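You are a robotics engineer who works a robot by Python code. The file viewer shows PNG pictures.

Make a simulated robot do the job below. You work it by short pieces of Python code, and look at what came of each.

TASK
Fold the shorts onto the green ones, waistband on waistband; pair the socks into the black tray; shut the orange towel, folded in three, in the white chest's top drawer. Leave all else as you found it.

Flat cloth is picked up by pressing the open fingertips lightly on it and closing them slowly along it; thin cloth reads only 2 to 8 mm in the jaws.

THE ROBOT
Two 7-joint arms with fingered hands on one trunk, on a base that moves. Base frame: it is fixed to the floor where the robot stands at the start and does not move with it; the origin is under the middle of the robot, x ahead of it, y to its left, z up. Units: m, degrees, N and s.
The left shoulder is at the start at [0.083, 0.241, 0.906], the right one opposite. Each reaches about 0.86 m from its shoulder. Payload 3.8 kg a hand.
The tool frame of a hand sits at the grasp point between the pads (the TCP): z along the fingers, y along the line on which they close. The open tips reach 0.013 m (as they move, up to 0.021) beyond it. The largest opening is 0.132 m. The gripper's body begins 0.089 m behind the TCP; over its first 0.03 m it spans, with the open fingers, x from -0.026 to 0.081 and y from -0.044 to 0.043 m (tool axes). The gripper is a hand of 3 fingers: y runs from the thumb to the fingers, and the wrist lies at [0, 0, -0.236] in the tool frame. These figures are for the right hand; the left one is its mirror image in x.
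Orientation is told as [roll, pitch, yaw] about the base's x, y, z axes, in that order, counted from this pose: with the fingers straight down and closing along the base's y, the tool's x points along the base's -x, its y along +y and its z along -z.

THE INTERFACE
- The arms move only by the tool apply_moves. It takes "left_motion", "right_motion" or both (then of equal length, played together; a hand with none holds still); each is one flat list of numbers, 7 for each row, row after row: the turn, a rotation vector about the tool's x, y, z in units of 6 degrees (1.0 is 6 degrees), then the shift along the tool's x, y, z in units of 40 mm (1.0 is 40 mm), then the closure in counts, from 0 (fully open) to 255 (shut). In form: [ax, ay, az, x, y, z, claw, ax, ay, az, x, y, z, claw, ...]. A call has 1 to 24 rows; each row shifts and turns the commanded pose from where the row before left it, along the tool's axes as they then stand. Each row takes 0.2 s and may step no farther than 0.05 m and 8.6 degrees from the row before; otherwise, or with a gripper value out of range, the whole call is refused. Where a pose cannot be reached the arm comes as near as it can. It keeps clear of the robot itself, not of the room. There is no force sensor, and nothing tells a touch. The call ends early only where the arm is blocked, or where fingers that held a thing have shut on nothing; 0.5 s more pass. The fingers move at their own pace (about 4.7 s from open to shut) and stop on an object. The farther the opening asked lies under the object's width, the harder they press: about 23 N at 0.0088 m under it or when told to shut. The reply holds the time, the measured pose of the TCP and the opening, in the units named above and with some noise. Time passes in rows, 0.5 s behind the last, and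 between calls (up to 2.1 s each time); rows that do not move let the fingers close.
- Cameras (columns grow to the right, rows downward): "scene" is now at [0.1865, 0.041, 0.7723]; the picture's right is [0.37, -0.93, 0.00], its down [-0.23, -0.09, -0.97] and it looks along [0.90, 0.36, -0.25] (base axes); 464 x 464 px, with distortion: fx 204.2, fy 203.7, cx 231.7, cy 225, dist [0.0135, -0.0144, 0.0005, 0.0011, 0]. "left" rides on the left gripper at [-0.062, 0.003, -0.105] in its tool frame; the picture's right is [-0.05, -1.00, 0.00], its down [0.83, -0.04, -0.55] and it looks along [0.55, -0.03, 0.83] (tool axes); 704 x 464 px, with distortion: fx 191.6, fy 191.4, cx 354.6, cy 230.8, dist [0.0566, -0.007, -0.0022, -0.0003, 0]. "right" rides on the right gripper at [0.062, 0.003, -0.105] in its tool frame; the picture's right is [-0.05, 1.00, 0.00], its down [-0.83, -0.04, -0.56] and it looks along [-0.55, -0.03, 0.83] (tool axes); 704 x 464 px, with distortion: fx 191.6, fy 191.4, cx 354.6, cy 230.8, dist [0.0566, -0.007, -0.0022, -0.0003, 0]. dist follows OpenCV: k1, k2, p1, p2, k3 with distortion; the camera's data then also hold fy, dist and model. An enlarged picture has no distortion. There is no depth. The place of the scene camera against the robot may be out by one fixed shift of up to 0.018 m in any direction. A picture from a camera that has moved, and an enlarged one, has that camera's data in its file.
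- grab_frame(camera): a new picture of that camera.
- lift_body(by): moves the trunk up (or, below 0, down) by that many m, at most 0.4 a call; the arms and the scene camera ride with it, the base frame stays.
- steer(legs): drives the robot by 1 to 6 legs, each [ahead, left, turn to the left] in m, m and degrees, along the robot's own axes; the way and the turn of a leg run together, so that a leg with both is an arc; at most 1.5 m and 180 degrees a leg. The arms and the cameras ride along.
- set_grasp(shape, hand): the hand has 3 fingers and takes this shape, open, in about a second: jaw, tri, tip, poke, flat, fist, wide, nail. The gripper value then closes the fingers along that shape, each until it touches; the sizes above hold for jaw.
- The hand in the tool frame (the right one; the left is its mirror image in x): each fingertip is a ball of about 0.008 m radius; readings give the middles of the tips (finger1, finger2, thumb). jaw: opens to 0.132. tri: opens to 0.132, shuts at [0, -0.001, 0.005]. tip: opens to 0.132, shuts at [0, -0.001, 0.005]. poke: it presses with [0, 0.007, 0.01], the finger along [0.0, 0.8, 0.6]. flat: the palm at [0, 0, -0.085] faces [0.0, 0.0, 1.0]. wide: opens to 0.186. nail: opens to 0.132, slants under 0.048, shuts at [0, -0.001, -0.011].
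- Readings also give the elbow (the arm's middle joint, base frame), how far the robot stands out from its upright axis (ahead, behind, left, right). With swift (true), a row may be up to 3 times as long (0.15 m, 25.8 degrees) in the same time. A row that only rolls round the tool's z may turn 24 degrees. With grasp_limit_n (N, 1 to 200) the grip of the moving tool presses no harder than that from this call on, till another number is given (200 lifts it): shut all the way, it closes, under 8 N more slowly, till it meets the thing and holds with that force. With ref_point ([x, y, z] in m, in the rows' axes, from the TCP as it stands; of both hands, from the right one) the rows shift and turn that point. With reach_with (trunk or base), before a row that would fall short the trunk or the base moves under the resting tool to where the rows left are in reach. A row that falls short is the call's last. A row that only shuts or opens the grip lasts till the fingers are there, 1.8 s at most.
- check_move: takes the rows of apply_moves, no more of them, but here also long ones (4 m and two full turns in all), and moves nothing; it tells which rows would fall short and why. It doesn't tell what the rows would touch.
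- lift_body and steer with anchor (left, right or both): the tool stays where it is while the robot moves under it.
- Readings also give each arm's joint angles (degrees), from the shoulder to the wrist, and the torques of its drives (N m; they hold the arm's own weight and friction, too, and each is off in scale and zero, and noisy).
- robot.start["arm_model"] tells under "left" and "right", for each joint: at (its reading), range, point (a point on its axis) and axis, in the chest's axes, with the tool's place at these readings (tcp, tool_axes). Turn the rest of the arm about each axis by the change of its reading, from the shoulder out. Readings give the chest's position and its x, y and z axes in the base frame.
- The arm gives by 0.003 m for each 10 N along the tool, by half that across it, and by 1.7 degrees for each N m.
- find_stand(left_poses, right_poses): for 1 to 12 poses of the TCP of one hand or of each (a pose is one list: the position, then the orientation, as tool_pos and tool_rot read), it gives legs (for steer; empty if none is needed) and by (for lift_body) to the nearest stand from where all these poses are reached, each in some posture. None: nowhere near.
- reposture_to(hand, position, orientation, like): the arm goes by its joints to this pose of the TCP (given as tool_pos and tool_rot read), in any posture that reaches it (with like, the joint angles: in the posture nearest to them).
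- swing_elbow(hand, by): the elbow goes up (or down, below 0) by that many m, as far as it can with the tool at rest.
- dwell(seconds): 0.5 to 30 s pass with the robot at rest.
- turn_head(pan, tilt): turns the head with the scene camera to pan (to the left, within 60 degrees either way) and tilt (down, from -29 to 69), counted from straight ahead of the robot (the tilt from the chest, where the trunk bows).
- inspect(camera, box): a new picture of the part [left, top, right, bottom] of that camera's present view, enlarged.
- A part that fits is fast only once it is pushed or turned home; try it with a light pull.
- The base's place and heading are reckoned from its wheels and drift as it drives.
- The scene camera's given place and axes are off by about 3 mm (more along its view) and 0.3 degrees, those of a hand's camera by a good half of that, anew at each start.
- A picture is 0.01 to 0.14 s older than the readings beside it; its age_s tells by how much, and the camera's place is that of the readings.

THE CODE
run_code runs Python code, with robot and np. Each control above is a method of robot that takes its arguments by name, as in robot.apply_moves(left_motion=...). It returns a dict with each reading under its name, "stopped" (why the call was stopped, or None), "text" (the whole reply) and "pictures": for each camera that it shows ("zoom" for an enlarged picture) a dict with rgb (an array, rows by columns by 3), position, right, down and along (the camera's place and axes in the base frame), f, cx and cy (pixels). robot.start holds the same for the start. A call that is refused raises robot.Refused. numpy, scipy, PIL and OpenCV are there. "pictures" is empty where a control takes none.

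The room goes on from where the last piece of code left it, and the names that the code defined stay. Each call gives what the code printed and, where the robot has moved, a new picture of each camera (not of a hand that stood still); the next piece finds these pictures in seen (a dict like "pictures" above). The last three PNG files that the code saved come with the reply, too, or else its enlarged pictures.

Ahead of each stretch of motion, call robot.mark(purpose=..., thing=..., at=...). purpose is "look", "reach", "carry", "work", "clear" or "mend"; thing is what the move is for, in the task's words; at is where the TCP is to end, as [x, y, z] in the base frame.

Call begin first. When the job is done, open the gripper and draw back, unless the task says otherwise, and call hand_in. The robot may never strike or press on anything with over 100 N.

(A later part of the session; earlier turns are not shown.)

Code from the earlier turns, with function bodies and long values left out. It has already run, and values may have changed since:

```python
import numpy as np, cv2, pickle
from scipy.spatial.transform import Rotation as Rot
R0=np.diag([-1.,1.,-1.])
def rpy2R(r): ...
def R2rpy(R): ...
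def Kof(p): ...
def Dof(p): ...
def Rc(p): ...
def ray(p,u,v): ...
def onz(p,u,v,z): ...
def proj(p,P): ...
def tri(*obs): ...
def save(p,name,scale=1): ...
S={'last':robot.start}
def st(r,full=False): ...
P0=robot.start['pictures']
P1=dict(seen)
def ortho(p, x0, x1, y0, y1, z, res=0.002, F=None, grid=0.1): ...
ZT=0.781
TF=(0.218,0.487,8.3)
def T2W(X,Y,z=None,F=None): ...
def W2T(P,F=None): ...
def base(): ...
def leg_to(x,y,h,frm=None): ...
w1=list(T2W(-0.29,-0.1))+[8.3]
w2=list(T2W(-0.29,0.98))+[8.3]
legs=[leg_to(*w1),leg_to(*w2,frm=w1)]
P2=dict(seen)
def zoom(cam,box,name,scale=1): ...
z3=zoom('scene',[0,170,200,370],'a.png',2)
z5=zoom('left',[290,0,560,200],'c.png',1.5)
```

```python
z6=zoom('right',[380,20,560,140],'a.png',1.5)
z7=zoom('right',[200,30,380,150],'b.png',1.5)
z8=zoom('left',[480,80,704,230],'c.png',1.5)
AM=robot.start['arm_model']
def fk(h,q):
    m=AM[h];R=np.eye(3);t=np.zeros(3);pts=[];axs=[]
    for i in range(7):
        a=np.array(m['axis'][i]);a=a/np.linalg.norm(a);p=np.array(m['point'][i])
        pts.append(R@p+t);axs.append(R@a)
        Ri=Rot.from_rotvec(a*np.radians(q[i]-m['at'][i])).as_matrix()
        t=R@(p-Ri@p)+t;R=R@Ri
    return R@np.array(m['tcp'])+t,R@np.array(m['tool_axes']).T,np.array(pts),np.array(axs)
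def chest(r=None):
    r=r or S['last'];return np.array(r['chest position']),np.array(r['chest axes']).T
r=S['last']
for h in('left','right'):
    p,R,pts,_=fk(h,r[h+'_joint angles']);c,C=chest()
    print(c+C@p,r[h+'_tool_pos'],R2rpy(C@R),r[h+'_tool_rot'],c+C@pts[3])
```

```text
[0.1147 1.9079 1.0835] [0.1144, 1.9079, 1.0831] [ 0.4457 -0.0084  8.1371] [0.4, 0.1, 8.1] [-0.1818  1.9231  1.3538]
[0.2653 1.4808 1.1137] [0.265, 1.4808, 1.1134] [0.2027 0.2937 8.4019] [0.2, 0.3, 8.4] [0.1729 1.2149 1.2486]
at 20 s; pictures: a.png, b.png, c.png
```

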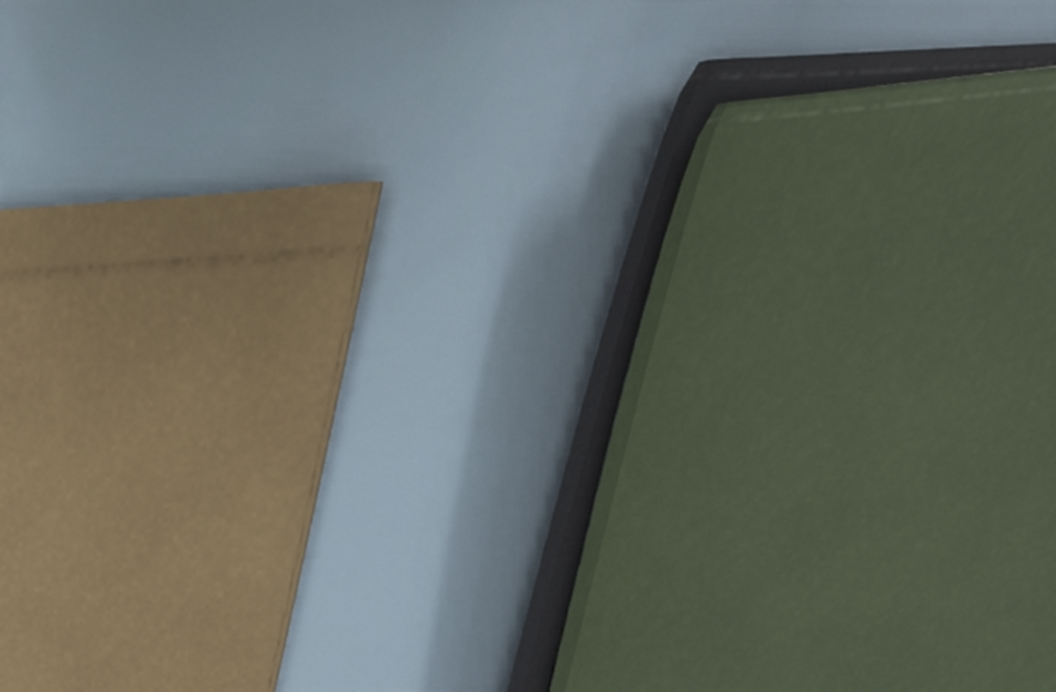

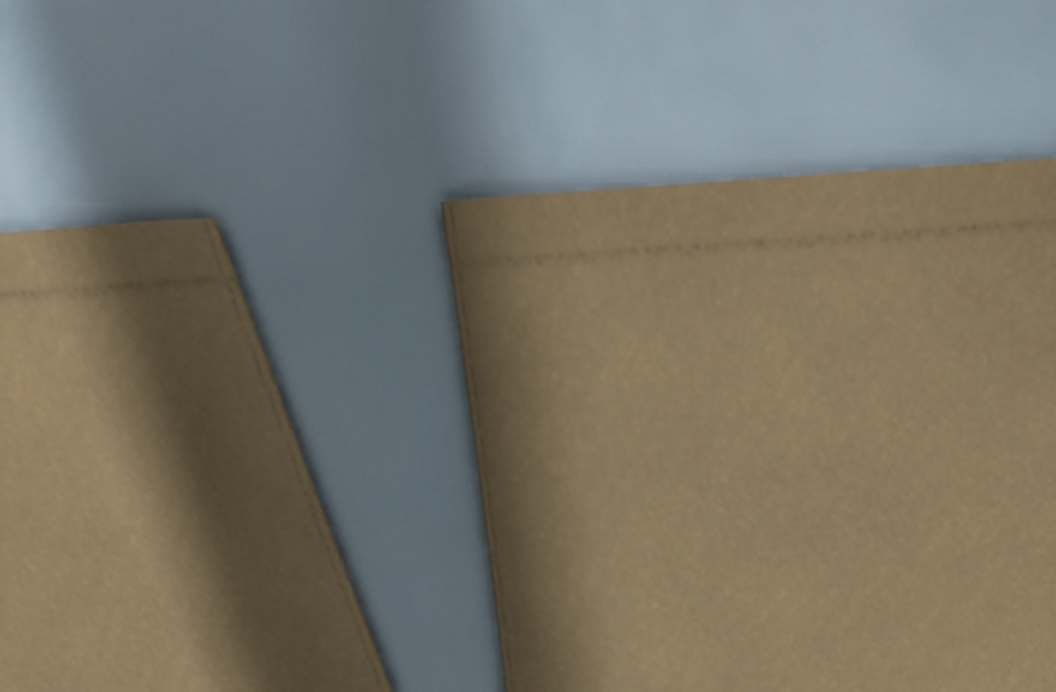

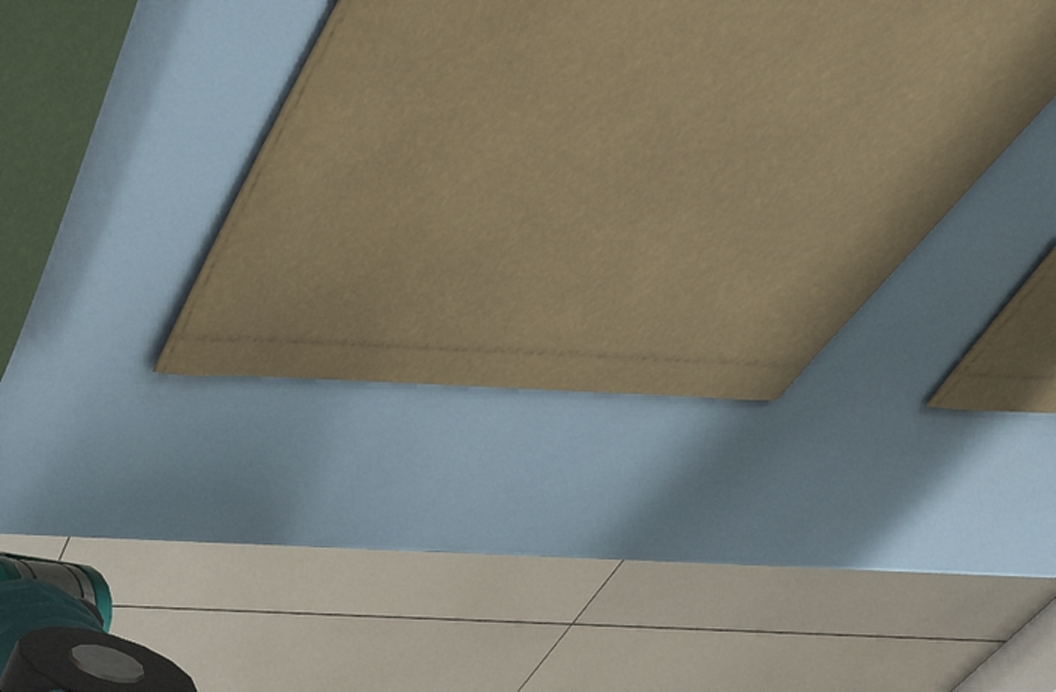

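```python
def px(p,u,v,s): return (p,(u+.5)/s-.5,(v+.5)/s-.5)
A=tri(px(z6,382,182,1.5),px(z8,155,372,1.5));B=tri(px(z7,443,202,1.5),px(z8,777,400,1.5));Cc=tri(px(z7,216,219,1.5),px(z8,927,406,1.5))
G=tri(px(z6,718,104,1.5),px(z5,681,573,1.5));Dk=tri(px(z6,700,62,1.5),px(z5,657,585,1.5))
for n,(X,e) in dict(A=A,B=B,C=Cc,G=G,Dk=Dk).items(): print(n,W2T(X),e)
# scene rays
for n,X,o in (('A',A[0],px(z3,760,674,2)),('G',G[0],px(z3,487,612,2)),('Dk',Dk[0],px(z3,477,681,2)),('B',B[0],(P2['scene'],388,358))):
    oo,d=ray(*o);v=X-oo;print(n,'miss',v-d*(v@d),d)
# table front edge and left edge from left camera
for u,v in ((0,535),(500,554),(1055,577)): print(W2T(onz(*px(z8,u,v,1.5),0.779)))
for u,v in ((147,653),(103,0),(600,675)): print(W2T(onz(*px(z5,u,v,1.5),0.779)))
```

```text
A [0.0746 1.1309 0.7816] [0.0021, 0.0021]
B [0.0755 0.8469 0.7738] [0.0023, 0.0023]
C [0.0761 0.7779 0.7731] [0.0022, 0.0022]
G [0.066  1.2089 0.8035] [0.0019, 0.0019]
Dk [0.0545 1.2105 0.7864] [0.0021, 0.0021]
A miss [-0.007   0.0021 -0.0024] [ 0.4082  0.4449 -0.7971]
G miss [-0.0063 -0.0013 -0.0042] [ 0.3289  0.6461 -0.6888]
Dk miss [-0.0062 -0.0007 -0.0031] [ 0.2886  0.6288 -0.722 ]
B miss [-0.006   0.0105 -0.0095] [ 0.5064 -0.4005 -0.7636]
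[-0.0063  1.1679  0.779 ]
[-0.0032  0.9252  0.779 ]
[-0.0007  0.6503  0.779 ]
[-0.0069  1.5026  0.779 ]
[0.2675 1.5041 0.779 ]
[-0.0065  1.2228  0.779 ]
at 20 s; pictures: none, as the robot has not moved
```

```python
def planeview(p,O,U,V,u0,u1,v0,v1,res=0.002,grid=0.1):
    us=np.arange(u0,u1,res);vs=np.arange(v1,v0,-res)
    Vg,Ug=np.meshgrid(vs,us,indexing='ij')
    P=(np.array(O)+Ug[...,None]*np.array(U)+Vg[...,None]*np.array(V)).reshape(-1,3)
    c=(P-p['position'])@Rc(p)
    zz=np.maximum(c[:,2],1e-6);x=c[:,0]/zz;y=c[:,1]/zz
    k1,k2,p1,p2,k3=Dof(p);r2=x*x+y*y;rad=1+k1*r2+k2*r2**2+k3*r2**3
    xd=x*rad+2*p1*x*y+p2*(r2+2*x*x);yd=y*rad+p1*(r2+2*y*y)+2*p2*x*y
    K=Kof(p);u=K[0,0]*xd+K[0,2];v=K[1,1]*yd+K[1,2]
    bad=(c[:,2]<0.01)|(r2>5);u[bad]=-10;v[bad]=-10
    im=np.ascontiguousarray(cv2.remap(p['rgb'],u.reshape(Ug.shape).astype('f4'),v.reshape(Ug.shape).astype('f4'),cv2.INTER_CUBIC))
    for g in np.arange(np.ceil(u0/grid)*grid,u1,grid):
        j=int(round((g-u0)/res));cv2.line(im,(j,0),(j,im.shape[0]),(200,200,0),1);cv2.putText(im,'%.2f'%g,(j+2,12),0,0.4,(255,255,0),1)
    for g in np.arange(np.ceil(v0/grid)*grid,v1,grid):
        i=int(round((v1-g)/res));cv2.line(im,(0,i),(im.shape[1],i),(200,200,0),1);cv2.putText(im,'%.2f'%g,(2,i-2),0,0.4,(255,255,0),1)
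    return im
a=planeview(P1['left'],[0,0,0],[1,0,0],[0,0,1],-0.4,0.5,-0.1,1.3)
b=planeview(P0['left'],[0,0,0],[1,0,0],[0,0,1],-0.4,0.5,-0.1,1.3)
save(np.hstack([a,b]),'a.png')
```

```text
at 20 s; pictures: a.png
```

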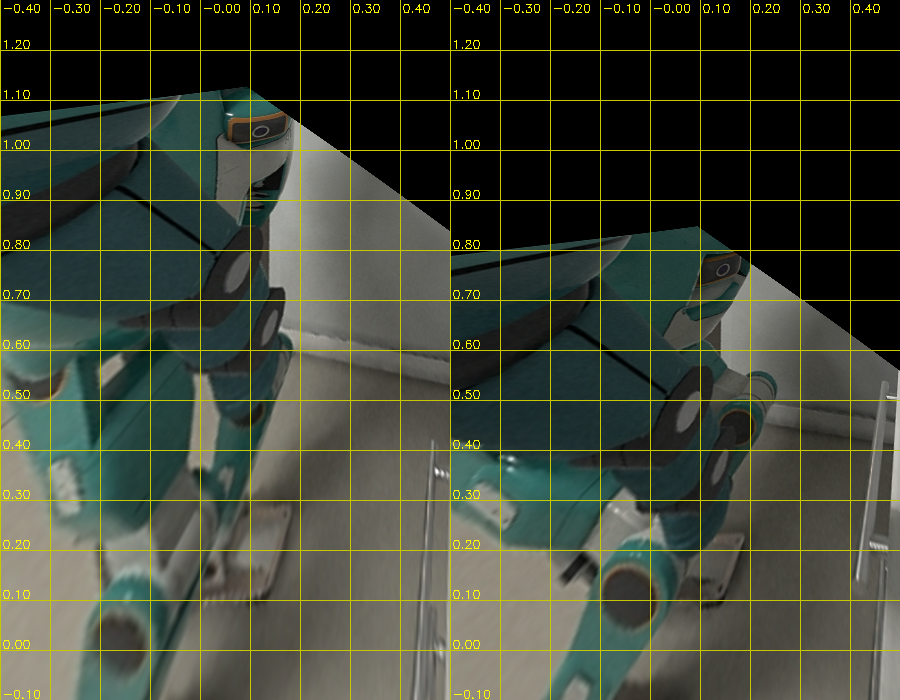

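```python
from scipy.spatial.transform import Slerp
from scipy.optimize import least_squares
def Rz(a): return Rot.from_euler('z',a,degrees=True).as_matrix()
def Rx(a): return Rot.from_euler('x',a,degrees=True).as_matrix()
def Ry(a): return Rot.from_euler('y',a,degrees=True).as_matrix()
def ori(yaw=0,tx=0,ty=0):
    # table-frame orientation: fingers down, yaw, then lean so that the fingers point toward +X by tx and +Y by ty
    t=np.hypot(tx,ty)
    L=np.eye(3) if t<1e-9 else Rot.from_rotvec(np.radians([ty,-tx,0])).as_matrix()
    return L@Rz(yaw)@R0
def TW(p,R): return T2W(p[0],p[1],p[2]),Rz(TF[2])@R
def WT(p,R): return W2T(p),Rz(-TF[2])@R
def meas(h,r=None):
    r=r or S['last'];return np.array(r[h+'_tool_pos']),rpy2R(r[h+'_tool_rot'])
def rows_from(p0,Ra,poses,claws):
    out=[]
    for (p,R),c in zip(poses,claws):
        rv=np.degrees(Rot.from_matrix(Ra.T@R).as_rotvec())/6
        t=Ra.T@(p-p0)/0.04
        out+=[*map(float,rv),*map(float,t),float(c)];p0,Ra=p,R
    return out
def emu(p,R,stance):
    # table-frame pose seen from a stance (X,Y,heading in the table frame) -> the same pose about the present base
    q=Rz(-stance[2])@(np.array(p)-[stance[0],stance[1],0]);b=base()
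    return Rz(b[2])@q+[b[0],b[1],0],Rz(b[2]-stance[2])@R
def chk(stance,L=None,Rr=None):
    kw={}
    for h,ps in (('left',L),('right',Rr)):
        if ps: kw[h+'_motion']=rows_from(*meas(h),[emu(p,R,stance) for p,R in ps],[100]*len(ps))
    return robot.check_move(**kw)
r=chk((-0.23,1.0,30),L=[([0.1,1.11,0.9],ori()),([0.1,1.11,0.785],ori())],Rr=[([0.5,1.0,0.9],ori(0,30)),([0.53,1.0,0.785],ori(0,30))])
print(r)
```

```text
{'stopped': None, 'text': 'left hand would fall short: row 1, 2 (row 1: joint 1, 2 at its end (1 is at the shoulder); short by 0.273 m and 15.0 degrees; another posture of the arm reaches the last pose; with reach_with the robot looks for a place from which the rows are in reach)\nleft fingertips at the last pose, as now bent (base frame): [[0.176, 1.461, 0.78], [0.153, 1.47, 0.78], [0.109, 1.327, 0.781]]\nright fingertips at the last pose, as now bent (base frame): [[0.516, 1.206, 0.775], [0.535, 1.198, 0.787], [0.47, 1.064, 0.782]]', 'left hand would fall short': 'row 1, 2 (row 1: joint 1, 2 at its end (1 is at the shoulder); short by 0.273 m and 15.0 degrees; another posture of the arm reaches the last pose; with reach_with the robot looks for a place from which the rows are in reach)', 'left fingertips at the last pose, as now bent (base frame)': [[0.176, 1.461, 0.78], [0.153, 1.47, 0.78], [0.109, 1.327, 0.781]], 'right fingertips at the last pose, as now bent (base frame)': [[0.516, 1.206, 0.775], [0.535, 1.198, 0.787], [0.47, 1.064, 0.782]], 'pictures': {}}
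at 20 s; pictures: scene
```

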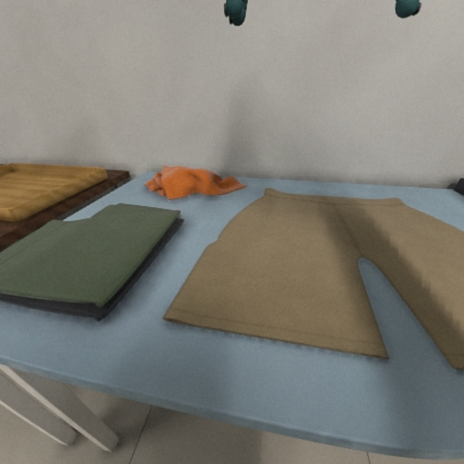

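```python
RNG={h:np.array(AM[h]['range']) for h in AM}
_ax={h:np.array(AM[h]['axis'])/np.linalg.norm(AM[h]['axis'],axis=1)[:,None] for h in AM}
_pt={h:np.array(AM[h]['point']) for h in AM}
def rod(a,t):
    K=np.array([[0,-a[2],a[1]],[a[2],0,-a[0]],[-a[1],a[0],0]]);return np.eye(3)+np.sin(t)*K+(1-np.cos(t))*K@K
_TA={h:Rot.from_matrix(np.array(AM[h]['tool_axes']).T).as_matrix() for h in AM}
def fk(h,q):
    m=AM[h];R=np.eye(3);t=np.zeros(3);pts=[];axs=[]
    for i in range(7):
        a=_ax[h][i];p=_pt[h][i];pts.append(R@p+t);axs.append(R@a)
        Ri=rod(a,np.radians(q[i]-m['at'][i]));t=R@(p-Ri@p)+t;R=R@Ri
    return R@np.array(m['tcp'])+t,R@_TA[h],np.array(pts),np.array(axs)
def ik(h,p,R,q0,n=60,center=0.0):
    q=np.array(q0,float);lo,hi=RNG[h].T;lo=lo+2;hi=hi-2;mid=(lo+hi)/2
    for it in range(n):
        pp,RR,pts,axs=fk(h,q)
        e=np.r_[p-pp,0.3*Rot.from_matrix(R@RR.T).as_rotvec()]
        if np.linalg.norm(e)<3e-4 and it>=(8 if center else 0): break
        J=np.vstack([np.cross(axs,pp-pts).T,0.3*axs.T]);w=np.ones(7)
        g=-center*((q-mid)/(hi-lo)*2)**5 if (center and it<n-15) else np.zeros(7)
        for k in range(3):
            Jw=J*w;Ji=Jw.T@np.linalg.inv(Jw@Jw.T+2e-4*np.eye(6));dq=Ji@e+(np.eye(7)-Ji@Jw)@(g*w);dq*=w
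            m=np.abs(dq).max();dq=dq*min(1,0.3/max(m,1e-9))
            qn=q+np.degrees(dq);bad=((qn<lo)&(q<=lo+1e-6))|((qn>hi)&(q>=hi-1e-6))
            if not bad.any(): break
            w[bad]=0
        q=np.clip(qn,lo,hi)
    pp,RR,pts,axs=fk(h,q)
    return q,np.linalg.norm(np.r_[p-pp,0.3*Rot.from_matrix(R@RR.T).as_rotvec()]),pts
def chest_at(L):
    f=L/0.28;return np.array([0.0756-0.0898*f,0,0.9044+0.2767*f]),Ry(38.3-30.3*f)
def toChest(p,R,stance,L=0.28):
    c,C=chest_at(L);q=Rz(-stance[2])@(np.array(p)-[stance[0],stance[1],0])
    return C.T@(q-c),C.T@Rz(-stance[2])@R
def sols(h,p,R,stance,L=0.28,n=40,seed=0):
    rg=np.random.default_rng(seed);pc,Rc_=toChest(p,R,stance,L);c,C=chest_at(L);out=[]
    for i in range(n):
        q,e,pts=ik(h,pc,Rc_,rg.uniform(*RNG[h].T),center=0.2)
        if e<0.002 and not any(np.abs(q-o[0]).max()<15 for o in out): out.append((q,c+C@pts[3],c+C@pts[5]))
    return out
np.set_printoptions(precision=3,suppress=True,linewidth=170)
for nm,h,p,R,stn in (('near pick','left',[0.1,1.11,0.785],ori(),(-0.23,1.0,30)),('far pick','right',[0.53,1.0,0.785],ori(0,30),(-0.23,1.0,30)),
   ('near place','left',[0.1,0.53,0.8],ori(),(-0.23,0.45,40)),('far place','right',[0.53,0.63,0.8],ori(0,28,30),(-0.23,0.45,40))):
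    print(nm)
    for q,el,w in sols(h,p,R,stn): print('  ',q.round(0),el,w)
```

```text
near pick
   [  70.   15.  -74.   93. -118.   89.  -30.] [0.313 0.228 1.039] [ 0.341 -0.07   1.021]
   [ 63.  12. -66.  92.  54. -97. 145.] [0.29  0.224 1.001] [ 0.341 -0.07   1.021]
   [ 105.   12. -112.   92.   95.  -50.  158.] [0.344 0.162 1.21 ] [ 0.341 -0.07   1.021]
far pick
   [  87.   -4.  116.   58.  -74.  -41. -106.] [ 0.327 -0.16   1.096] [ 0.556 -0.321  0.99 ]
   [  54.   39.  -37.   57. -148.   66.  143.] [ 0.266 -0.386  1.027] [ 0.556 -0.321  0.99 ]
   [  85.   47. -112.   58.   77.  -39.  -13.] [ 0.317 -0.38   1.16 ] [ 0.556 -0.321  0.99 ]
   [ 89.  -2. 122.  58. 102.  38.  73.] [ 0.331 -0.162  1.107] [ 0.556 -0.321  0.99 ]
   [ 49.  24.  -5.  57.   8. -72. -54.] [ 0.257 -0.332  0.98 ] [ 0.556 -0.321  0.99 ]
   [  71.   49.  -80.   58. -121.   52.  160.] [ 0.294 -0.403  1.108] [ 0.556 -0.321  0.99 ]
   [ 67.  -5.  72.  58. 133.  59.  87.] [ 0.293 -0.18   1.015] [ 0.556 -0.321  0.99 ]
   [ 68.  48. -74.  58.  55. -54. -22.] [ 0.289 -0.404  1.097] [ 0.556 -0.321  0.99 ]
near place
   [  76.    1.  -76.   84. -115.   89.  -34.] [0.306 0.148 1.054] [ 0.304 -0.151  1.036]
   [ 69.  -1. -69.  84.  56. -96. 142.] [0.288 0.148 1.02 ] [ 0.304 -0.151  1.036]
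   [  49.  -12.  -50.   83.   26. -112.  123.] [0.207 0.118 0.948] [ 0.304 -0.151  1.036]
   [ 114.   -2. -114.   83.  108.  -47.  148.] [0.309 0.076 1.231] [ 0.304 -0.151  1.036]
   [ 92.   3. -92.  84. -99.  72. -29.] [0.328 0.132 1.131] [ 0.304 -0.151  1.036]
far place
   [  82.    0.  110.   57.  -36.  -52. -115.] [ 0.326 -0.189  1.075] [ 0.544 -0.369  0.978]
   [  47.   30.   -7.   56. -145.   53.  130.] [ 0.245 -0.364  0.983] [ 0.544 -0.37   0.978]
   [  93.   44. -142.   56. -130.   -4. -129.] [ 0.328 -0.36   1.185] [ 0.544 -0.37   0.978]
   [  82.   51. -112.   57.   92.  -12.  -14.] [ 0.303 -0.403  1.153] [ 0.544 -0.37   0.978]
   [  50.   40.  -28.   56. -132.   46.  141.] [ 0.248 -0.399  1.015] [ 0.544 -0.37   0.978]
   [ 88.   4. 128.  56. 135.  47.  56.] [ 0.338 -0.196  1.11 ] [ 0.544 -0.369  0.978]
   [ 66.  52. -74.  57.  71. -28. -21.] [ 0.274 -0.425  1.095] [ 0.544 -0.369  0.978]
   [ 46.  25.   4.  56.  29. -56. -55.] [ 0.246 -0.343  0.973] [ 0.544 -0.369  0.978]
   [  92.   45. -137.   56.    8.    2.   89.] [ 0.324 -0.369  1.181] [ 0.544 -0.37   0.978]
   [ 76.  -1.  97.  57. 151.  56.  71.] [ 0.315 -0.191  1.05 ] [ 0.544 -0.369  0.978]
   [  91.   46. -135.   56.  -16.    2.  112.] [ 0.323 -0.371  1.18 ] [ 0.544 -0.369  0.978]
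at 20 s; pictures: none, as the robot has not moved
```

```python
z9=zoom('right',[240,225,400,305],'a.png',1.5)
z10=zoom('scene',[245,160,325,240],'b.png',2)
z11=zoom('scene',[360,165,440,245],'c.png',2)
```

```text
at 20 s; pictures: a.png, b.png, c.png
```

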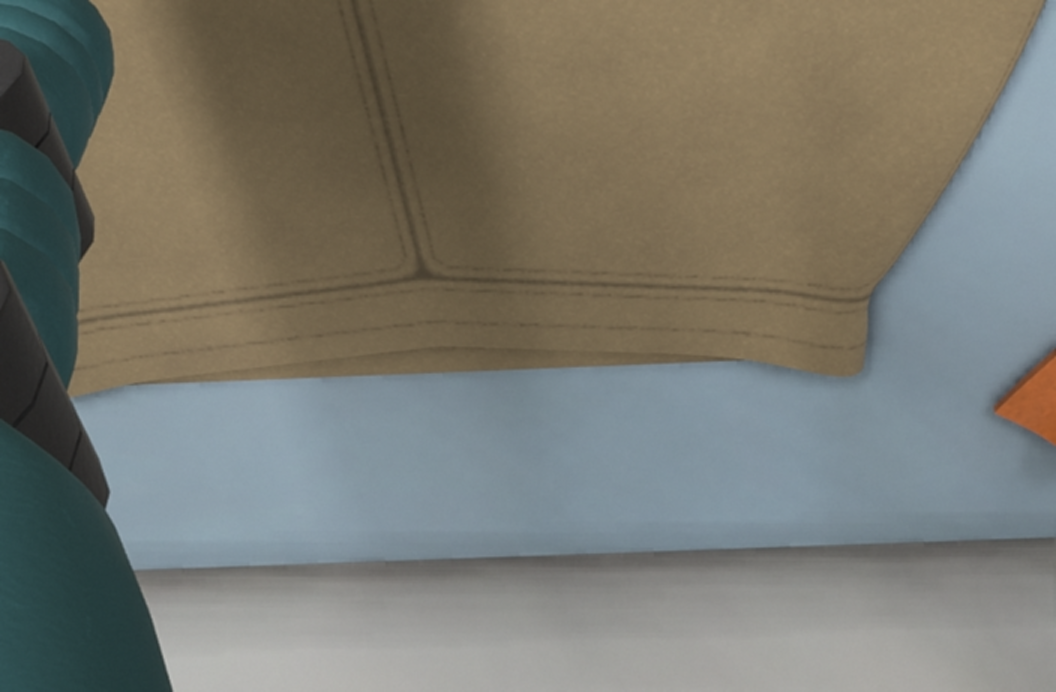

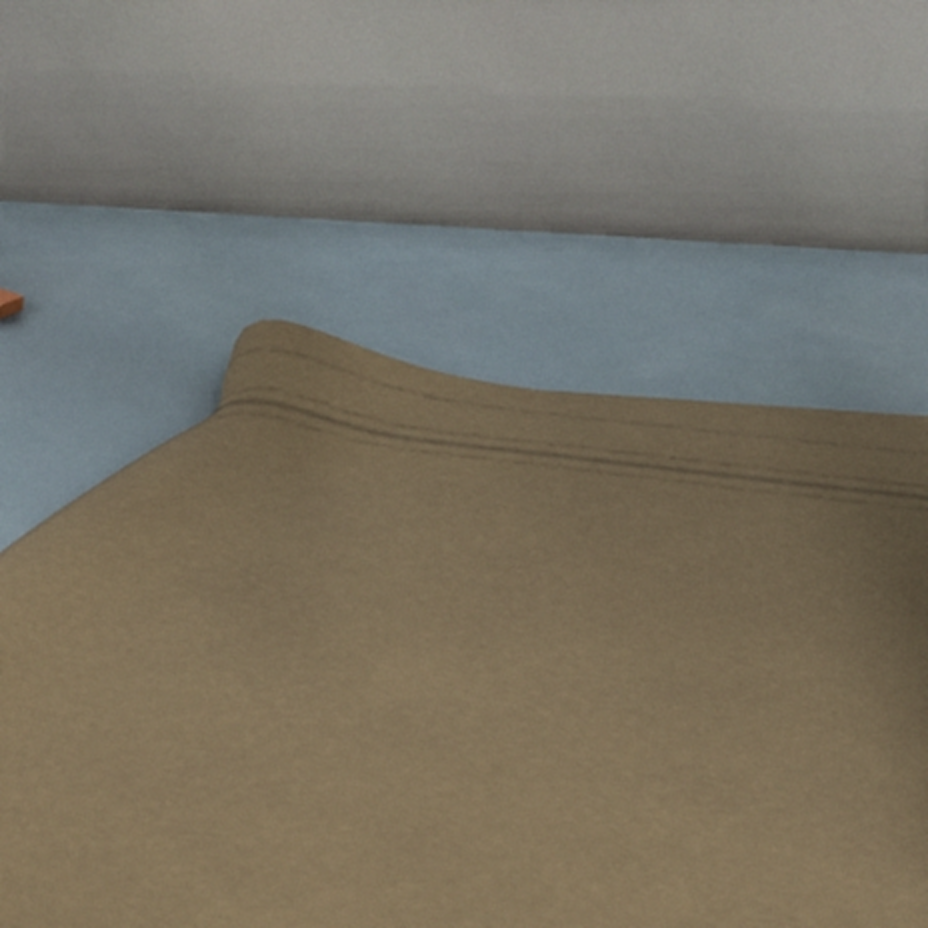

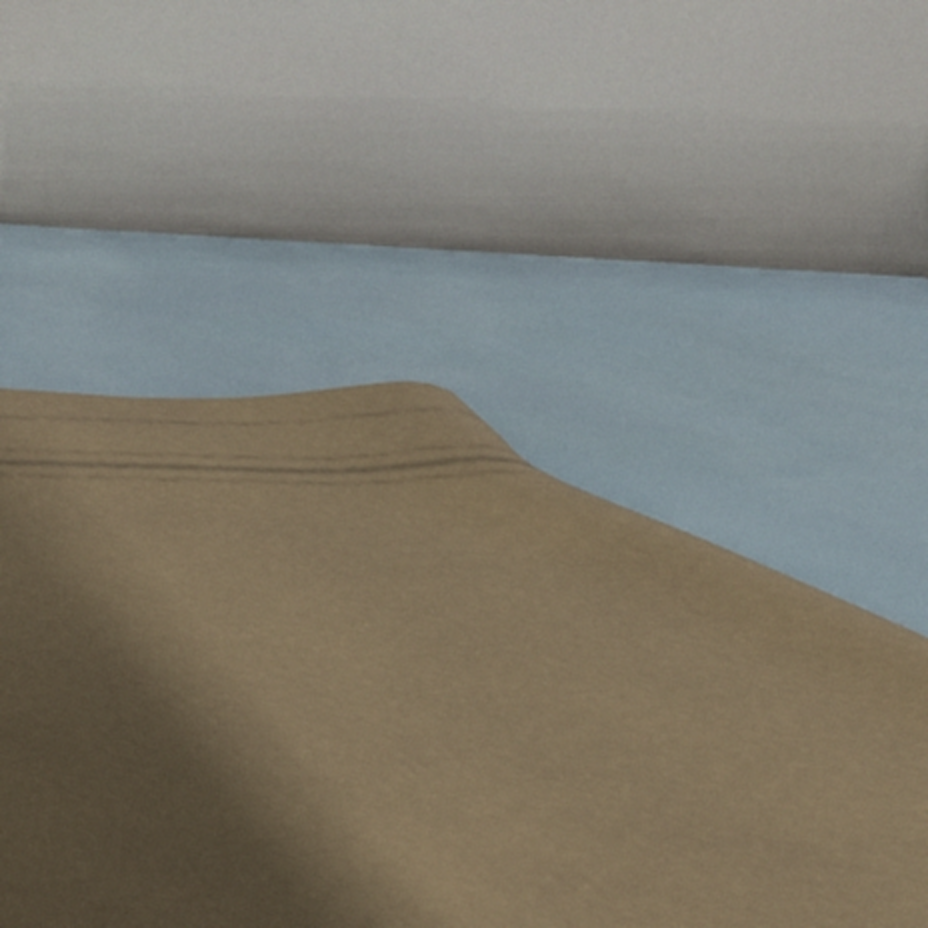

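```python
from scipy.interpolate import PchipInterpolator
ZT=0.773
for n,o,z in (('wb low corner',px(z9,872,295,1.5),0.78),('wb top corner',px(z9,862,372,1.5),0.785),('centre',px(z9,420,272,1.5),0.778),('towel corner',px(z9,994,410,1.5),0.776)):
    print(n,W2T(onz(*o,z)))
CMD={h:meas(h) for h in('left','right')};CL={'left':0.,'right':0.}
def curT(h,cmd=True): return WT(*(CMD[h] if cmd else meas(h)))
def build(h,wps,ns,start=None):
    # wps: list of (p,R,claw) in the table frame (None = keep); ns: rows for each stretch
    p0,Ra=start if start is not None else curT(h);P=[np.array(p0)];Rs=[Ra];C=[CL[h]]
    for p,R,c in wps:
        P.append(P[-1] if p is None else np.array(p,float));Rs.append(Rs[-1] if R is None else R);C.append(C[-1] if c is None else c)
    t=np.r_[0,np.cumsum(ns)];k=np.arange(1,t[-1]+1)
    if len(P)==2:
        s=k/t[-1];s=0.5*s+0.5*(3*s*s-2*s**3) if t[-1]>3 else s
        ps=P[0]+s[:,None]*(P[1]-P[0]);rs=Slerp([0,1],Rot.from_matrix(Rs))(np.clip(s,0,1)).as_matrix()
    else:
        ps=PchipInterpolator(t,np.array(P))(k);rs=Slerp(t,Rot.from_matrix(Rs))(k).as_matrix()
    return list(zip(ps,rs)),list(np.round(np.interp(k,t,C)))
def autons(hw,v=0.036,w=6.3):
    ns=None
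    for h,wps in hw.items():
        p,R=curT(h);o=[]
        for q,Q,c in wps:
            q=p if q is None else np.array(q,float);Q=R if Q is None else Q
            o.append(max(1,int(np.ceil(max(np.linalg.norm(q-p)/v,np.degrees(Rot.from_matrix(R.T@Q).magnitude())/w)))));p,R=q,Q
        ns=o if ns is None else list(np.maximum(ns,o))
    return ns
def show(r=None):
    r=r or S['last']
    b=r['robot x, y, heading'];print('t',r['clock'],'stopped',r['stopped'],'stance',W2T(b[:2]),round(b[2]-TF[2],1),'trunk',r['trunk travel left (down, up)'])
    for h in('left','right'):
        p,R=WT(*meas(h,r));pc,Rcmd=curT(h)
        print(' ',h,p.round(4),'dev mm',((p-pc)*1000).round(1),'deg',np.degrees(Rot.from_matrix(R@Rcmd.T).as_rotvec()).round(1),'w',r[h+'_width'],'q',np.round(r[h+'_joint angles']).astype(int))
def play(tr,dry=False,**kw):
    # tr: {hand:(poses in the table frame, claws)}
    N=len(next(iter(tr.values()))[0]);r=None
    if dry:
        for i in range(0,N,24):
            a={}
            for h,(ps,cs) in tr.items():
                idx=list(range(N)) if N<=24 else sorted(set(np.linspace(0,N-1,24).round().astype(int)))
                a[h+'_motion']=rows_from(*CMD[h],[TW(*ps[j]) for j in idx],[cs[j] for j in idx])
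            t=robot.check_move(**a)['text'];print('\n'.join(l for l in t.split('\n') if 'fingertips' not in l) or 'ok');return
    nch=int(np.ceil(N/24));b=np.linspace(0,N,nch+1).round().astype(int)
    for i,j in zip(b[:-1],b[1:]):
        a={h+'_motion':rows_from(*CMD[h],[TW(*x) for x in ps[i:j]],cs[i:j]) for h,(ps,cs) in tr.items()}
        r=robot.apply_moves(**a,**kw);S['last']=r
        for h,(ps,cs) in tr.items(): CMD[h]=TW(*ps[j-1]);CL[h]=cs[j-1]
        if r['stopped'] or 'short' in r['text']:
            print('!!',[l for l in r['text'].split('\n') if 'short' in l or 'stop' in l],r['stopped']);show()
            for h in tr: CMD[h]=meas(h)
            raise RuntimeError('move ended early')
    show();return r
def move(L=None,R=None,ns=None,dry=False,v=0.036,w=6.3,**kw):
    hw={h:x for h,x in(('left',L),('right',R)) if x}
    ns=ns or autons(hw,v,w)
    return play({h:build(h,x,ns) for h,x in hw.items()},dry,**kw)
def sync():
    for h in CMD: CMD[h]=meas(h)
def stance(): 
    b=base();return np.r_[W2T(b[:2]),b[2]-TF[2]]
def relT(p,R,stn): return WT(*emu(p,R,stn))
def mark(purpose,thing,pT): robot.mark(purpose=purpose,thing=thing,at=[float(x) for x in T2W(*pT)])
S1=(-0.235,0.975,25)
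pr,Rr=relT([0.49,1.0,0.92],ori(0,35),S1);pl,Rl=relT([0.105,1.115,0.93],ori(),S1);print(pr,pl)
move(R=[(pr,Rr,110)],dry=True)
mark('reach','the shorts',[0.52,1.0,0.79])
r=move(R=[(pr,Rr,110)])
print(r['right_fingertips'],r['right_elbow'])
```

```text
wb low corner [0.519 1.016 0.78 ]
wb top corner [0.562 1.011 0.785]
centre [0.497 0.814 0.778]
towel corner [0.6   1.076 0.776]
[0.378 0.697 0.92 ] [0.078 0.964 0.93 ]
every row is in reach
t 22.2 stopped None stance [-0.289  0.982] -0.1 trunk [-0.478, 0.003]
  left [0.103 1.421 1.083] dev mm [-0.  -0.1  0.3] deg [-0.  -0.1 -0. ] w 0.1319 q [-26 127  32  96 -58  80 -74]
  right [0.378 0.697 0.92 ] dev mm [ 0.5 -0.4  0.2] deg [-0.1 -0.1  0.2] w 0.0804 q [ 81  52 -75  77  54 -69 -14]
[[0.0118, 0.0472, 0.0057], [-0.0122, 0.047, 0.0051], [-0.0001, -0.0489, 0.0039]] [0.1519, 1.0631, 1.1651]
at 22 s; pictures: scene, right
```

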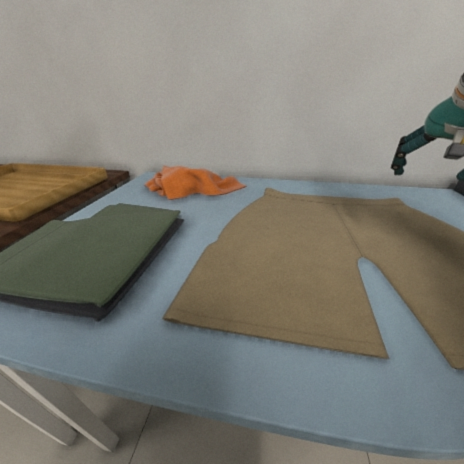

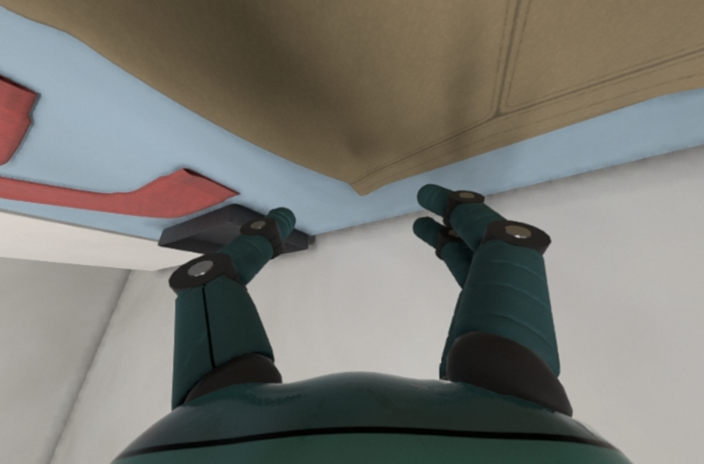

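```python
P3r=seen['right']
def repost(h,p,R,like):
    pw,Rw=TW(p,R)
    r=robot.reposture_to(hand=h,position=[float(x) for x in pw],orientation=[float(x) for x in R2rpy(Rw)],like=[float(x) for x in like])
    S['last']=r;CMD[h]=(pw,Rw);show();return r
mark('reach','the shorts',[0.105,1.115,0.79])
r=repost('left',pl,Rl,[80,20,-78,92,-110,85,-30]);print(r['stands out'],r['left_elbow'])
```

```text
Traceback (most recent call last):
  File "code17", line 7, in <module>
    r=repost('left',pl,Rl,[80,20,-78,92,-110,85,-30]);print(r['stands out'],r['left_elbow'])
  File "code17", line 4, in repost
    r=robot.reposture_to(hand=h,position=[float(x) for x in pw],orientation=[float(x) for x in R2rpy(Rw)],like=[float(x) for x in like])
Refused: it found no way there; nothing moved
at 22 s; pictures: scene
```

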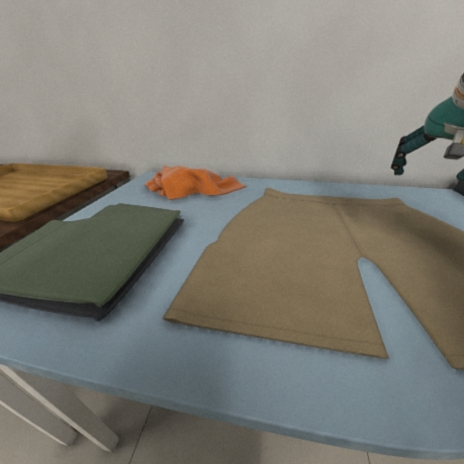

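```python
def qnow(h): return np.array(S['last'][h+'_joint angles'])
def fkT(h,q):
    c,C=chest();p,R,pts,_=fk(h,q);return WT(c+C@p,C@R)+(np.array([W2T(c+C@x) for x in pts]),)
def ikT(h,p,R,q0,**k):
    c,C=chest();pw,Rw=TW(p,R);return ik(h,C.T@(pw-c),C.T@Rw,q0,**k)[:2]
def jpath(h,q0,q1):
    ps=np.array([fkT(h,q0+(q1-q0)*s)[0] for s in np.linspace(0,1,21)])
    a,b=ps[0],ps[-1];u=b-a;s=np.clip((ps-a)@u/max(u@u,1e-9),0,1)
    return np.linalg.norm(ps-a-s[:,None]*u,axis=1).max(),min(a[2],b[2])-ps[:,2].min(),ps
q0=qnow('left')
for tgt in (pl,[0.1,1.05,0.95],[0.13,1.15,0.98],[0.15,1.25,1.0],[0.15,1.35,1.05],[0.1,1.42,1.05]):
  for like in ([80,20,-78,92,-110,85,-30],[100,30,-100,92,-100,65,-30],[50,30,-50,92,-130,100,-30]):
    q,e=ikT('left',np.array(tgt),Rl,like);d,sk,ps=jpath('left',q0,q);print(np.array(tgt),q.round(0),round(e,4),'dev',round(d,3),'sink',round(sk,3),ps[10])
```

```text
[0.078 0.964 0.93 ] [ 85.  29. -68. 105. -98.  94. -23.] 0.0 dev 0.126 sink 0.022 [0.106 1.346 0.926]
[0.078 0.964 0.93 ] [105.  33. -91. 106. -83.  72. -23.] 0.0 dev 0.101 sink 0.0 [0.14  1.297 0.947]
[0.078 0.964 0.93 ] [  72.   22.  -53.  105. -109.  111.  -27.] 0.0 dev 0.155 sink 0.049 [0.079 1.374 0.906]
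[0.1  1.05 0.95] [ 84.  44. -66. 112. -93.  94. -31.] 0.0001 dev 0.104 sink 0.017 [0.094 1.371 0.955]
[0.1  1.05 0.95] [106.  48. -93. 112. -81.  72. -32.] 0.0 dev 0.084 sink 0.0 [0.124 1.328 0.965]
[0.1  1.05 0.95] [  69.   34.  -46.  111. -105.  113.  -34.] 0.0 dev 0.132 sink 0.039 [0.068 1.396 0.939]
[0.13 1.15 0.98] [ 82.  60. -63. 112. -88.  93. -46.] 0.0001 dev 0.082 sink 0.015 [0.089 1.404 0.991]
[0.13 1.15 0.98] [106.  64. -95. 112. -77.  74. -48.] 0.0 dev 0.072 sink 0.011 [0.112 1.373 0.988]
[0.13 1.15 0.98] [ 66.  49. -39. 111. -99. 113. -47.] 0.0 dev 0.103 sink 0.027 [0.067 1.424 0.982]
[0.15 1.25 1.  ] [ 80.  74. -62. 108. -84.  93. -62.] 0.0001 dev 0.069 sink 0.011 [0.086 1.44  1.019]
[0.15 1.25 1.  ] [106.  77. -97. 108. -75.  76. -65.] 0.0 dev 0.068 sink 0.016 [0.102 1.42  1.008]
[0.15 1.25 1.  ] [ 61.  60. -31. 107. -97. 113. -63.] 0.0001 dev 0.084 sink 0.017 [0.069 1.456 1.016]
[0.15 1.35 1.05] [ 80.  85. -59. 101. -79.  96. -79.] 0.0002 dev 0.066 sink 0.012 [0.082 1.471 1.06 ]
[0.15 1.35 1.05] [109.  88. -97. 102. -71.  84. -82.] 0.0 dev 0.066 sink 0.023 [0.091 1.463 1.046]
[0.15 1.35 1.05] [ 60.  74. -26. 100. -91. 113. -78.] 0.0001 dev 0.073 sink 0.012 [0.072 1.48  1.062]
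[0.1  1.42 1.05] [ 74. 100. -59. 106. -75.  92. -89.] 0.0003 dev 0.071 sink 0.001 [0.068 1.482 1.077]
[0.1  1.42 1.05] [110. 101. -99. 106. -72.  85. -91.] 0.0 dev 0.08 sink 0.007 [0.068 1.49  1.068]
[0.1  1.42 1.05] [ 42.  85. -12. 104. -86. 110. -86.] 0.0 dev 0.073 sink 0.0 [0.062 1.481 1.079]
at 22 s; pictures: none, as the robot has not moved
```

```python
def chk1(h,p,R):
    t=robot.check_move(**{h+'_motion':rows_from(*CMD[h],[TW(np.array(p,float),R)],[CL[h]])})['text']
    return '\n'.join(l for l in t.split('\n') if 'fingertips' not in l)
for tgt in (pl,[0.078,0.964,0.85],[0.1,1.05,0.95],[0.13,1.15,0.98],[0.15,1.25,1.0]):
    print(np.array(tgt),chk1('left',tgt,Rl))
```

```text
[0.078 0.964 0.93 ] left hand would fall short: row 1 (row 1: joint 1, 2 at its end (1 is at the shoulder); short by 0.219 m and 11.0 degrees; another posture of the arm reaches the last pose; with reach_with the robot looks for a place from which the rows are in reach)
[0.078 0.964 0.85 ] left hand would fall short: row 1 (row 1: joint 1, 2 at its end (1 is at the shoulder); short by 0.251 m and 12.0 degrees; another posture of the arm reaches the last pose; with reach_with the robot looks for a place from which the rows are in reach)
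[0.1  1.05 0.95] left hand would fall short: row 1 (row 1: joint 1, 2 at its end (1 is at the shoulder); short by 0.14 m and 9.0 degrees; another posture of the arm reaches the last pose; with reach_with the robot looks for a place from which the rows are in reach)
[0.13 1.15 0.98] left hand would fall short: row 1 (row 1: joint 1, 2 at its end (1 is at the shoulder); short by 0.054 m and 4.0 degrees; another posture of the arm reaches the last pose; with reach_with the robot looks for a place from which the rows are in reach)
[0.15 1.25 1.  ] every row is in reach
at 22 s; pictures: scene
```

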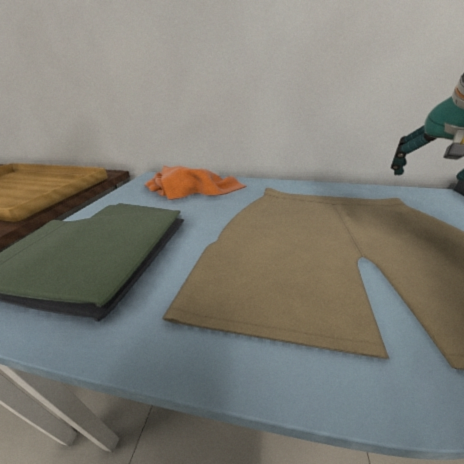

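```python
done=False
for tgt,like in ((pl,[105,33,-91,106,-83,72,-23]),([0.1,1.05,0.95],[106,48,-93,112,-81,72,-32]),([0.1,1.05,0.95],[84,44,-66,112,-93,94,-31]),([0.13,1.15,0.98],[95,62,-80,112,-82,83,-47]),([0.15,1.25,1.0],[90,75,-75,108,-80,85,-63])):
    try:
        r=repost('left',np.array(tgt),Rl,like);done=True;print('went',tgt);break
    except robot.Refused as e: print(tgt,e)
if done: print(r['stands out'],r['left_elbow'])
```

```text
t 27.2 stopped None stance [-0.289  0.982] -0.1 trunk [-0.478, 0.003]
  left [0.078 0.965 0.93 ] dev mm [-0.   0.1 -0.3] deg [-0.   0.2  0. ] w 0.1319 q [104  33 -89 106 -84  74 -23]
  right [0.378 0.697 0.921] dev mm [ 0.1 -0.   0.6] deg [-0.2 -0.   0.2] w 0.0753 q [ 82  52 -77  78  54 -68 -13]
went [0.078 0.964 0.93 ]
[0.71, 0.28, 0.33, 0.47] [0.0971, 1.7351, 1.2471]
at 27 s; pictures: scene, right, left
```

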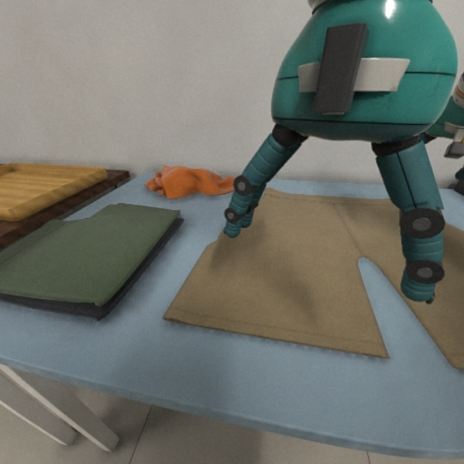

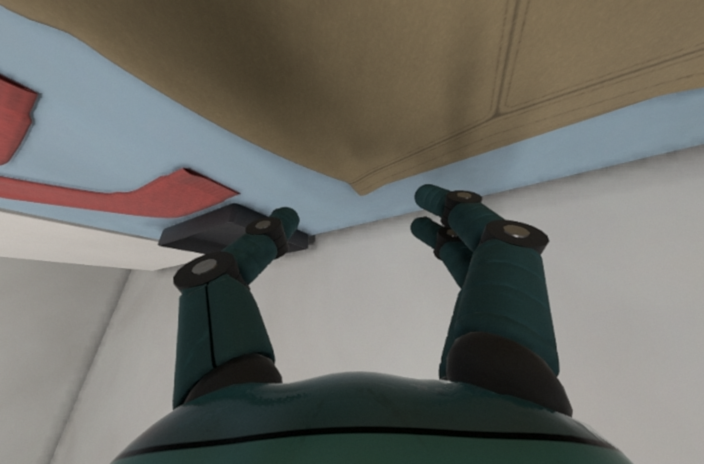

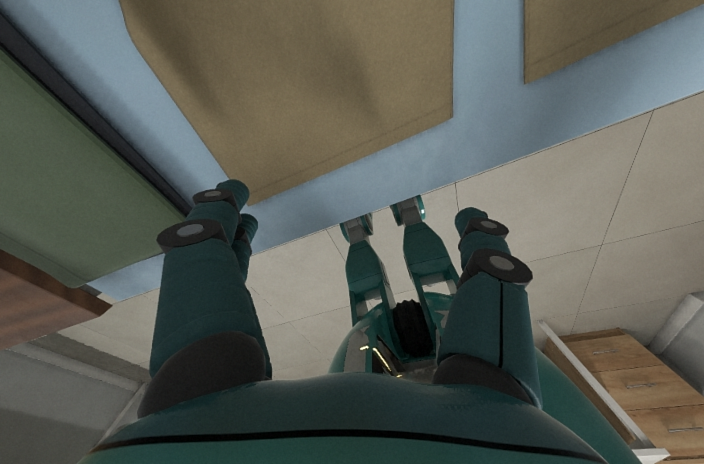

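```python
P4=dict(seen);b=base();O=np.array([b[0],b[1],0]);ex=Rz(b[2])[:,0];ey=Rz(b[2])[:,1]
a=planeview(P4['left'],O+0.0*ex,ey,[0,0,1],-0.45,0.45,0.1,1.1)
c=planeview(P4['left'],O+0.08*ex,ey,[0,0,1],-0.45,0.45,0.1,1.1)
save(np.hstack([a,c]),'a.png')
z12=zoom('left',[400,40,580,160],'b.png',1.5)
print(S['last']['right_fingertips'])
```

```text
[[0.0123, 0.0442, 0.0052], [-0.0125, 0.0449, 0.0046], [-0.0007, -0.0475, 0.0046]]
at 27 s; pictures: a.png, b.png
```

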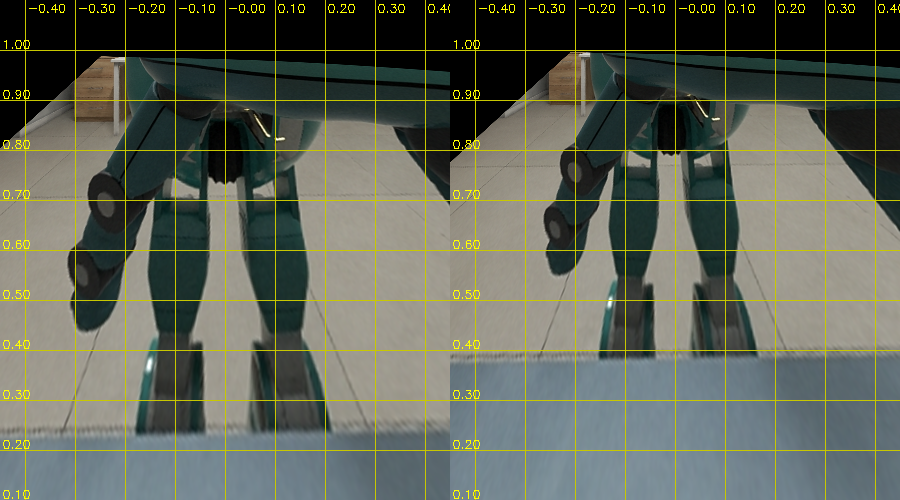

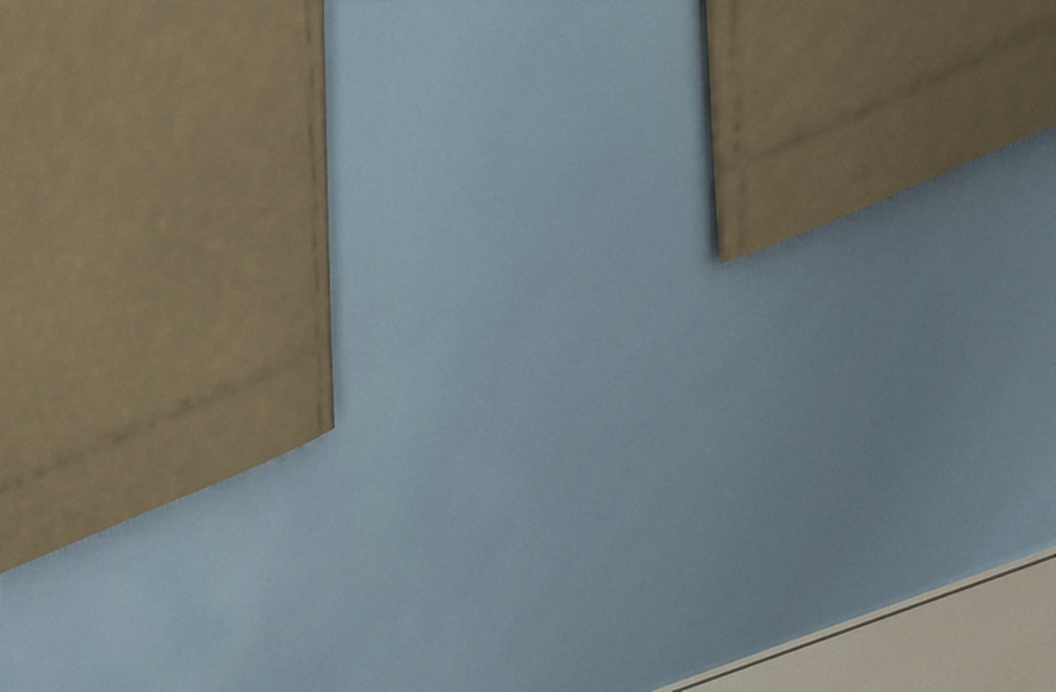

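```python
for nm,obs in (('B',[px(z7,443,202,1.5),px(z8,777,400,1.5),px(z12,334,428,1.5)]),('C',[px(z7,216,219,1.5),px(z8,927,406,1.5),px(z12,721,263,1.5)])):
    for sel in ((0,1,2),(0,2),(1,2)):
        X,e=tri(*[obs[i] for i in sel]);print(nm,sel,W2T(X).round(4),e)
def chk(stn,L=None,Rr=None):
    kw={}
    for h,ps in (('left',L),('right',Rr)):
        if ps: kw[h+'_motion']=rows_from(*CMD[h],[emu(p,R,stn) for p,R in ps],[100]*len(ps))
    t=robot.check_move(**kw)['text'];return ' | '.join(l for l in t.split('\n') if 'fingertips' not in l)
for S1 in ((-0.21,0.975,25),(-0.21,0.95,30),(-0.21,1.0,30)):
  for tx in (20,25,30,35):
    print(S1,tx,chk(S1,[([0.105,1.115,0.785],ori())],[([0.535,1.0,0.785],ori(0,tx))])[:150])
for S2 in ((-0.21,0.44,40),(-0.21,0.38,40),(-0.21,0.35,45),(-0.21,0.3,45)):
  for ty in (0,20,35):
    print(S2,ty,chk(S2,[([0.105,0.6,0.95],ori()),([0.105,0.52,0.8],ori(0,0,ty))],[([0.53,0.66,0.88],ori(0,28,20)),([0.535,0.62,0.8],ori(0,28,35))])[:200])
```

```text
B (0, 1, 2) [0.075 0.845 0.772] [0.0026, 0.0026, 0.0018]
B (0, 2) [0.081 0.853 0.798] [0.0008, 0.0008]
B (1, 2) [0.074 0.842 0.77 ] [0.0014, 0.0014]
C (0, 1, 2) [0.076 0.776 0.772] [0.0026, 0.0025, 0.0023]
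C (0, 2) [0.081 0.787 0.794] [0.0003, 0.0003]
C (1, 2) [0.074 0.77  0.767] [0.0013, 0.0013]
(-0.21, 0.975, 25) 20 every row is in reach
(-0.21, 0.975, 25) 25 every row is in reach
(-0.21, 0.975, 25) 30 every row is in reach
(-0.21, 0.975, 25) 35 every row is in reach
(-0.21, 0.95, 30) 20 every row is in reach
(-0.21, 0.95, 30) 25 every row is in reach
(-0.21, 0.95, 30) 30 every row is in reach
(-0.21, 0.95, 30) 35 every row is in reach
(-0.21, 1.0, 30) 20 every row is in reach
(-0.21, 1.0, 30) 25 every row is in reach
(-0.21, 1.0, 30) 30 every row is in reach
(-0.21, 1.0, 30) 35 every row is in reach
(-0.21, 0.44, 40) 0 every row is in reach
(-0.21, 0.44, 40) 20 every row is in reach
(-0.21, 0.44, 40) 35 every row is in reach
(-0.21, 0.38, 40) 0 every row is in reach
(-0.21, 0.38, 40) 20 every row is in reach
(-0.21, 0.38, 40) 35 every row is in reach
(-0.21, 0.35, 45) 0 every row is in reach
(-0.21, 0.35, 45) 20 every row is in reach
(-0.21, 0.35, 45) 35 every row is in reach
(-0.21, 0.3, 45) 0 right hand would fall short: row 1 (row 1: the arm is stretched; short by 0.005 m and 1.0 degrees; another posture of the arm reaches the last pose; with reach_with the robot looks for a place from wh
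(-0.21, 0.3, 45) 20 right hand would fall short: row 1 (row 1: the arm is stretched; short by 0.005 m and 1.0 degrees; another posture of the arm reaches the last pose; with reach_with the robot looks for a place from wh
(-0.21, 0.3, 45) 35 right hand would fall short: row 1 (row 1: the arm is stretched; short by 0.005 m and 1.0 degrees; another posture of the arm reaches the last pose; with reach_with the robot looks for a place from wh
at 27 s; pictures: scene
```

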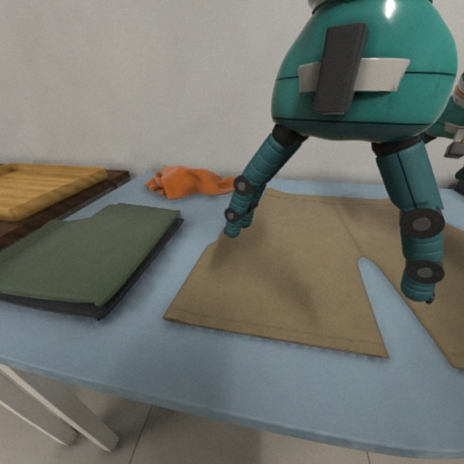

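```python
print(chk((-0.21,0.975,0),[([-0.08,0.9,0.8],ori())]))
print(chk((-0.21,0.975,0),[([0.3,0.8,0.8],ori())],[([0.3,0.8,0.8],ori())]))
for j4 in (2,10,20,30,40,57):
    q=np.array([70,15,-74,j4,-118,89,-30.]);_,_,pts,_=fk('left',q);print(j4,np.linalg.norm(pts[5]-pts[1]))
def ride(p,R,s1,s2):
    q=Rz(-s1[2])@(np.array(p)-[s1[0],s1[1],0]);return Rz(s2[2])@q+[s2[0],s2[1],0],Rz(s2[2]-s1[2])@R
S1=(-0.225,0.965,27);S2=(-0.205,0.42,43)
for p in ([0.105,1.02,0.96],[0.535,0.955,0.885]):
    print(ride(p,np.eye(3),S1,S2)[0])
```

```text
left hand would fall short: row 1 (row 1: the arm would meet the robot's body; short by 0.118 m and 10.0 degrees; no clear posture reaches the last pose from here; it does with the base 0.0 m ahead and 0.1 to the left; it does with the tool turned by [9.0, 12.0, 0.0] degrees about the base axes; with reach_with the robot looks for a place from which the rows are in reach)
left hand would fall short: row 1 (row 1: the arm would meet the other arm; short by 0.07 m and 7.0 degrees; the last pose is in reach with the trunk moved by -0.05 m; with reach_with the robot looks for a place from which the rows are in reach) | right hand would fall short: row 1 (row 1: the arm would meet the other arm; short by 0.055 m and 11.0 degrees; another posture of the arm reaches the last pose; with reach_with the robot looks for a place from which the rows are in reach)
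2 0.6209327121318052
10 0.6227977755125848
20 0.620869256874942
30 0.6142230270606733
40 0.6029099145926387
57 0.5732295037769959
[0.097 0.564 0.96 ]
[0.528 0.62  0.885]
at 27 s; pictures: scene
```

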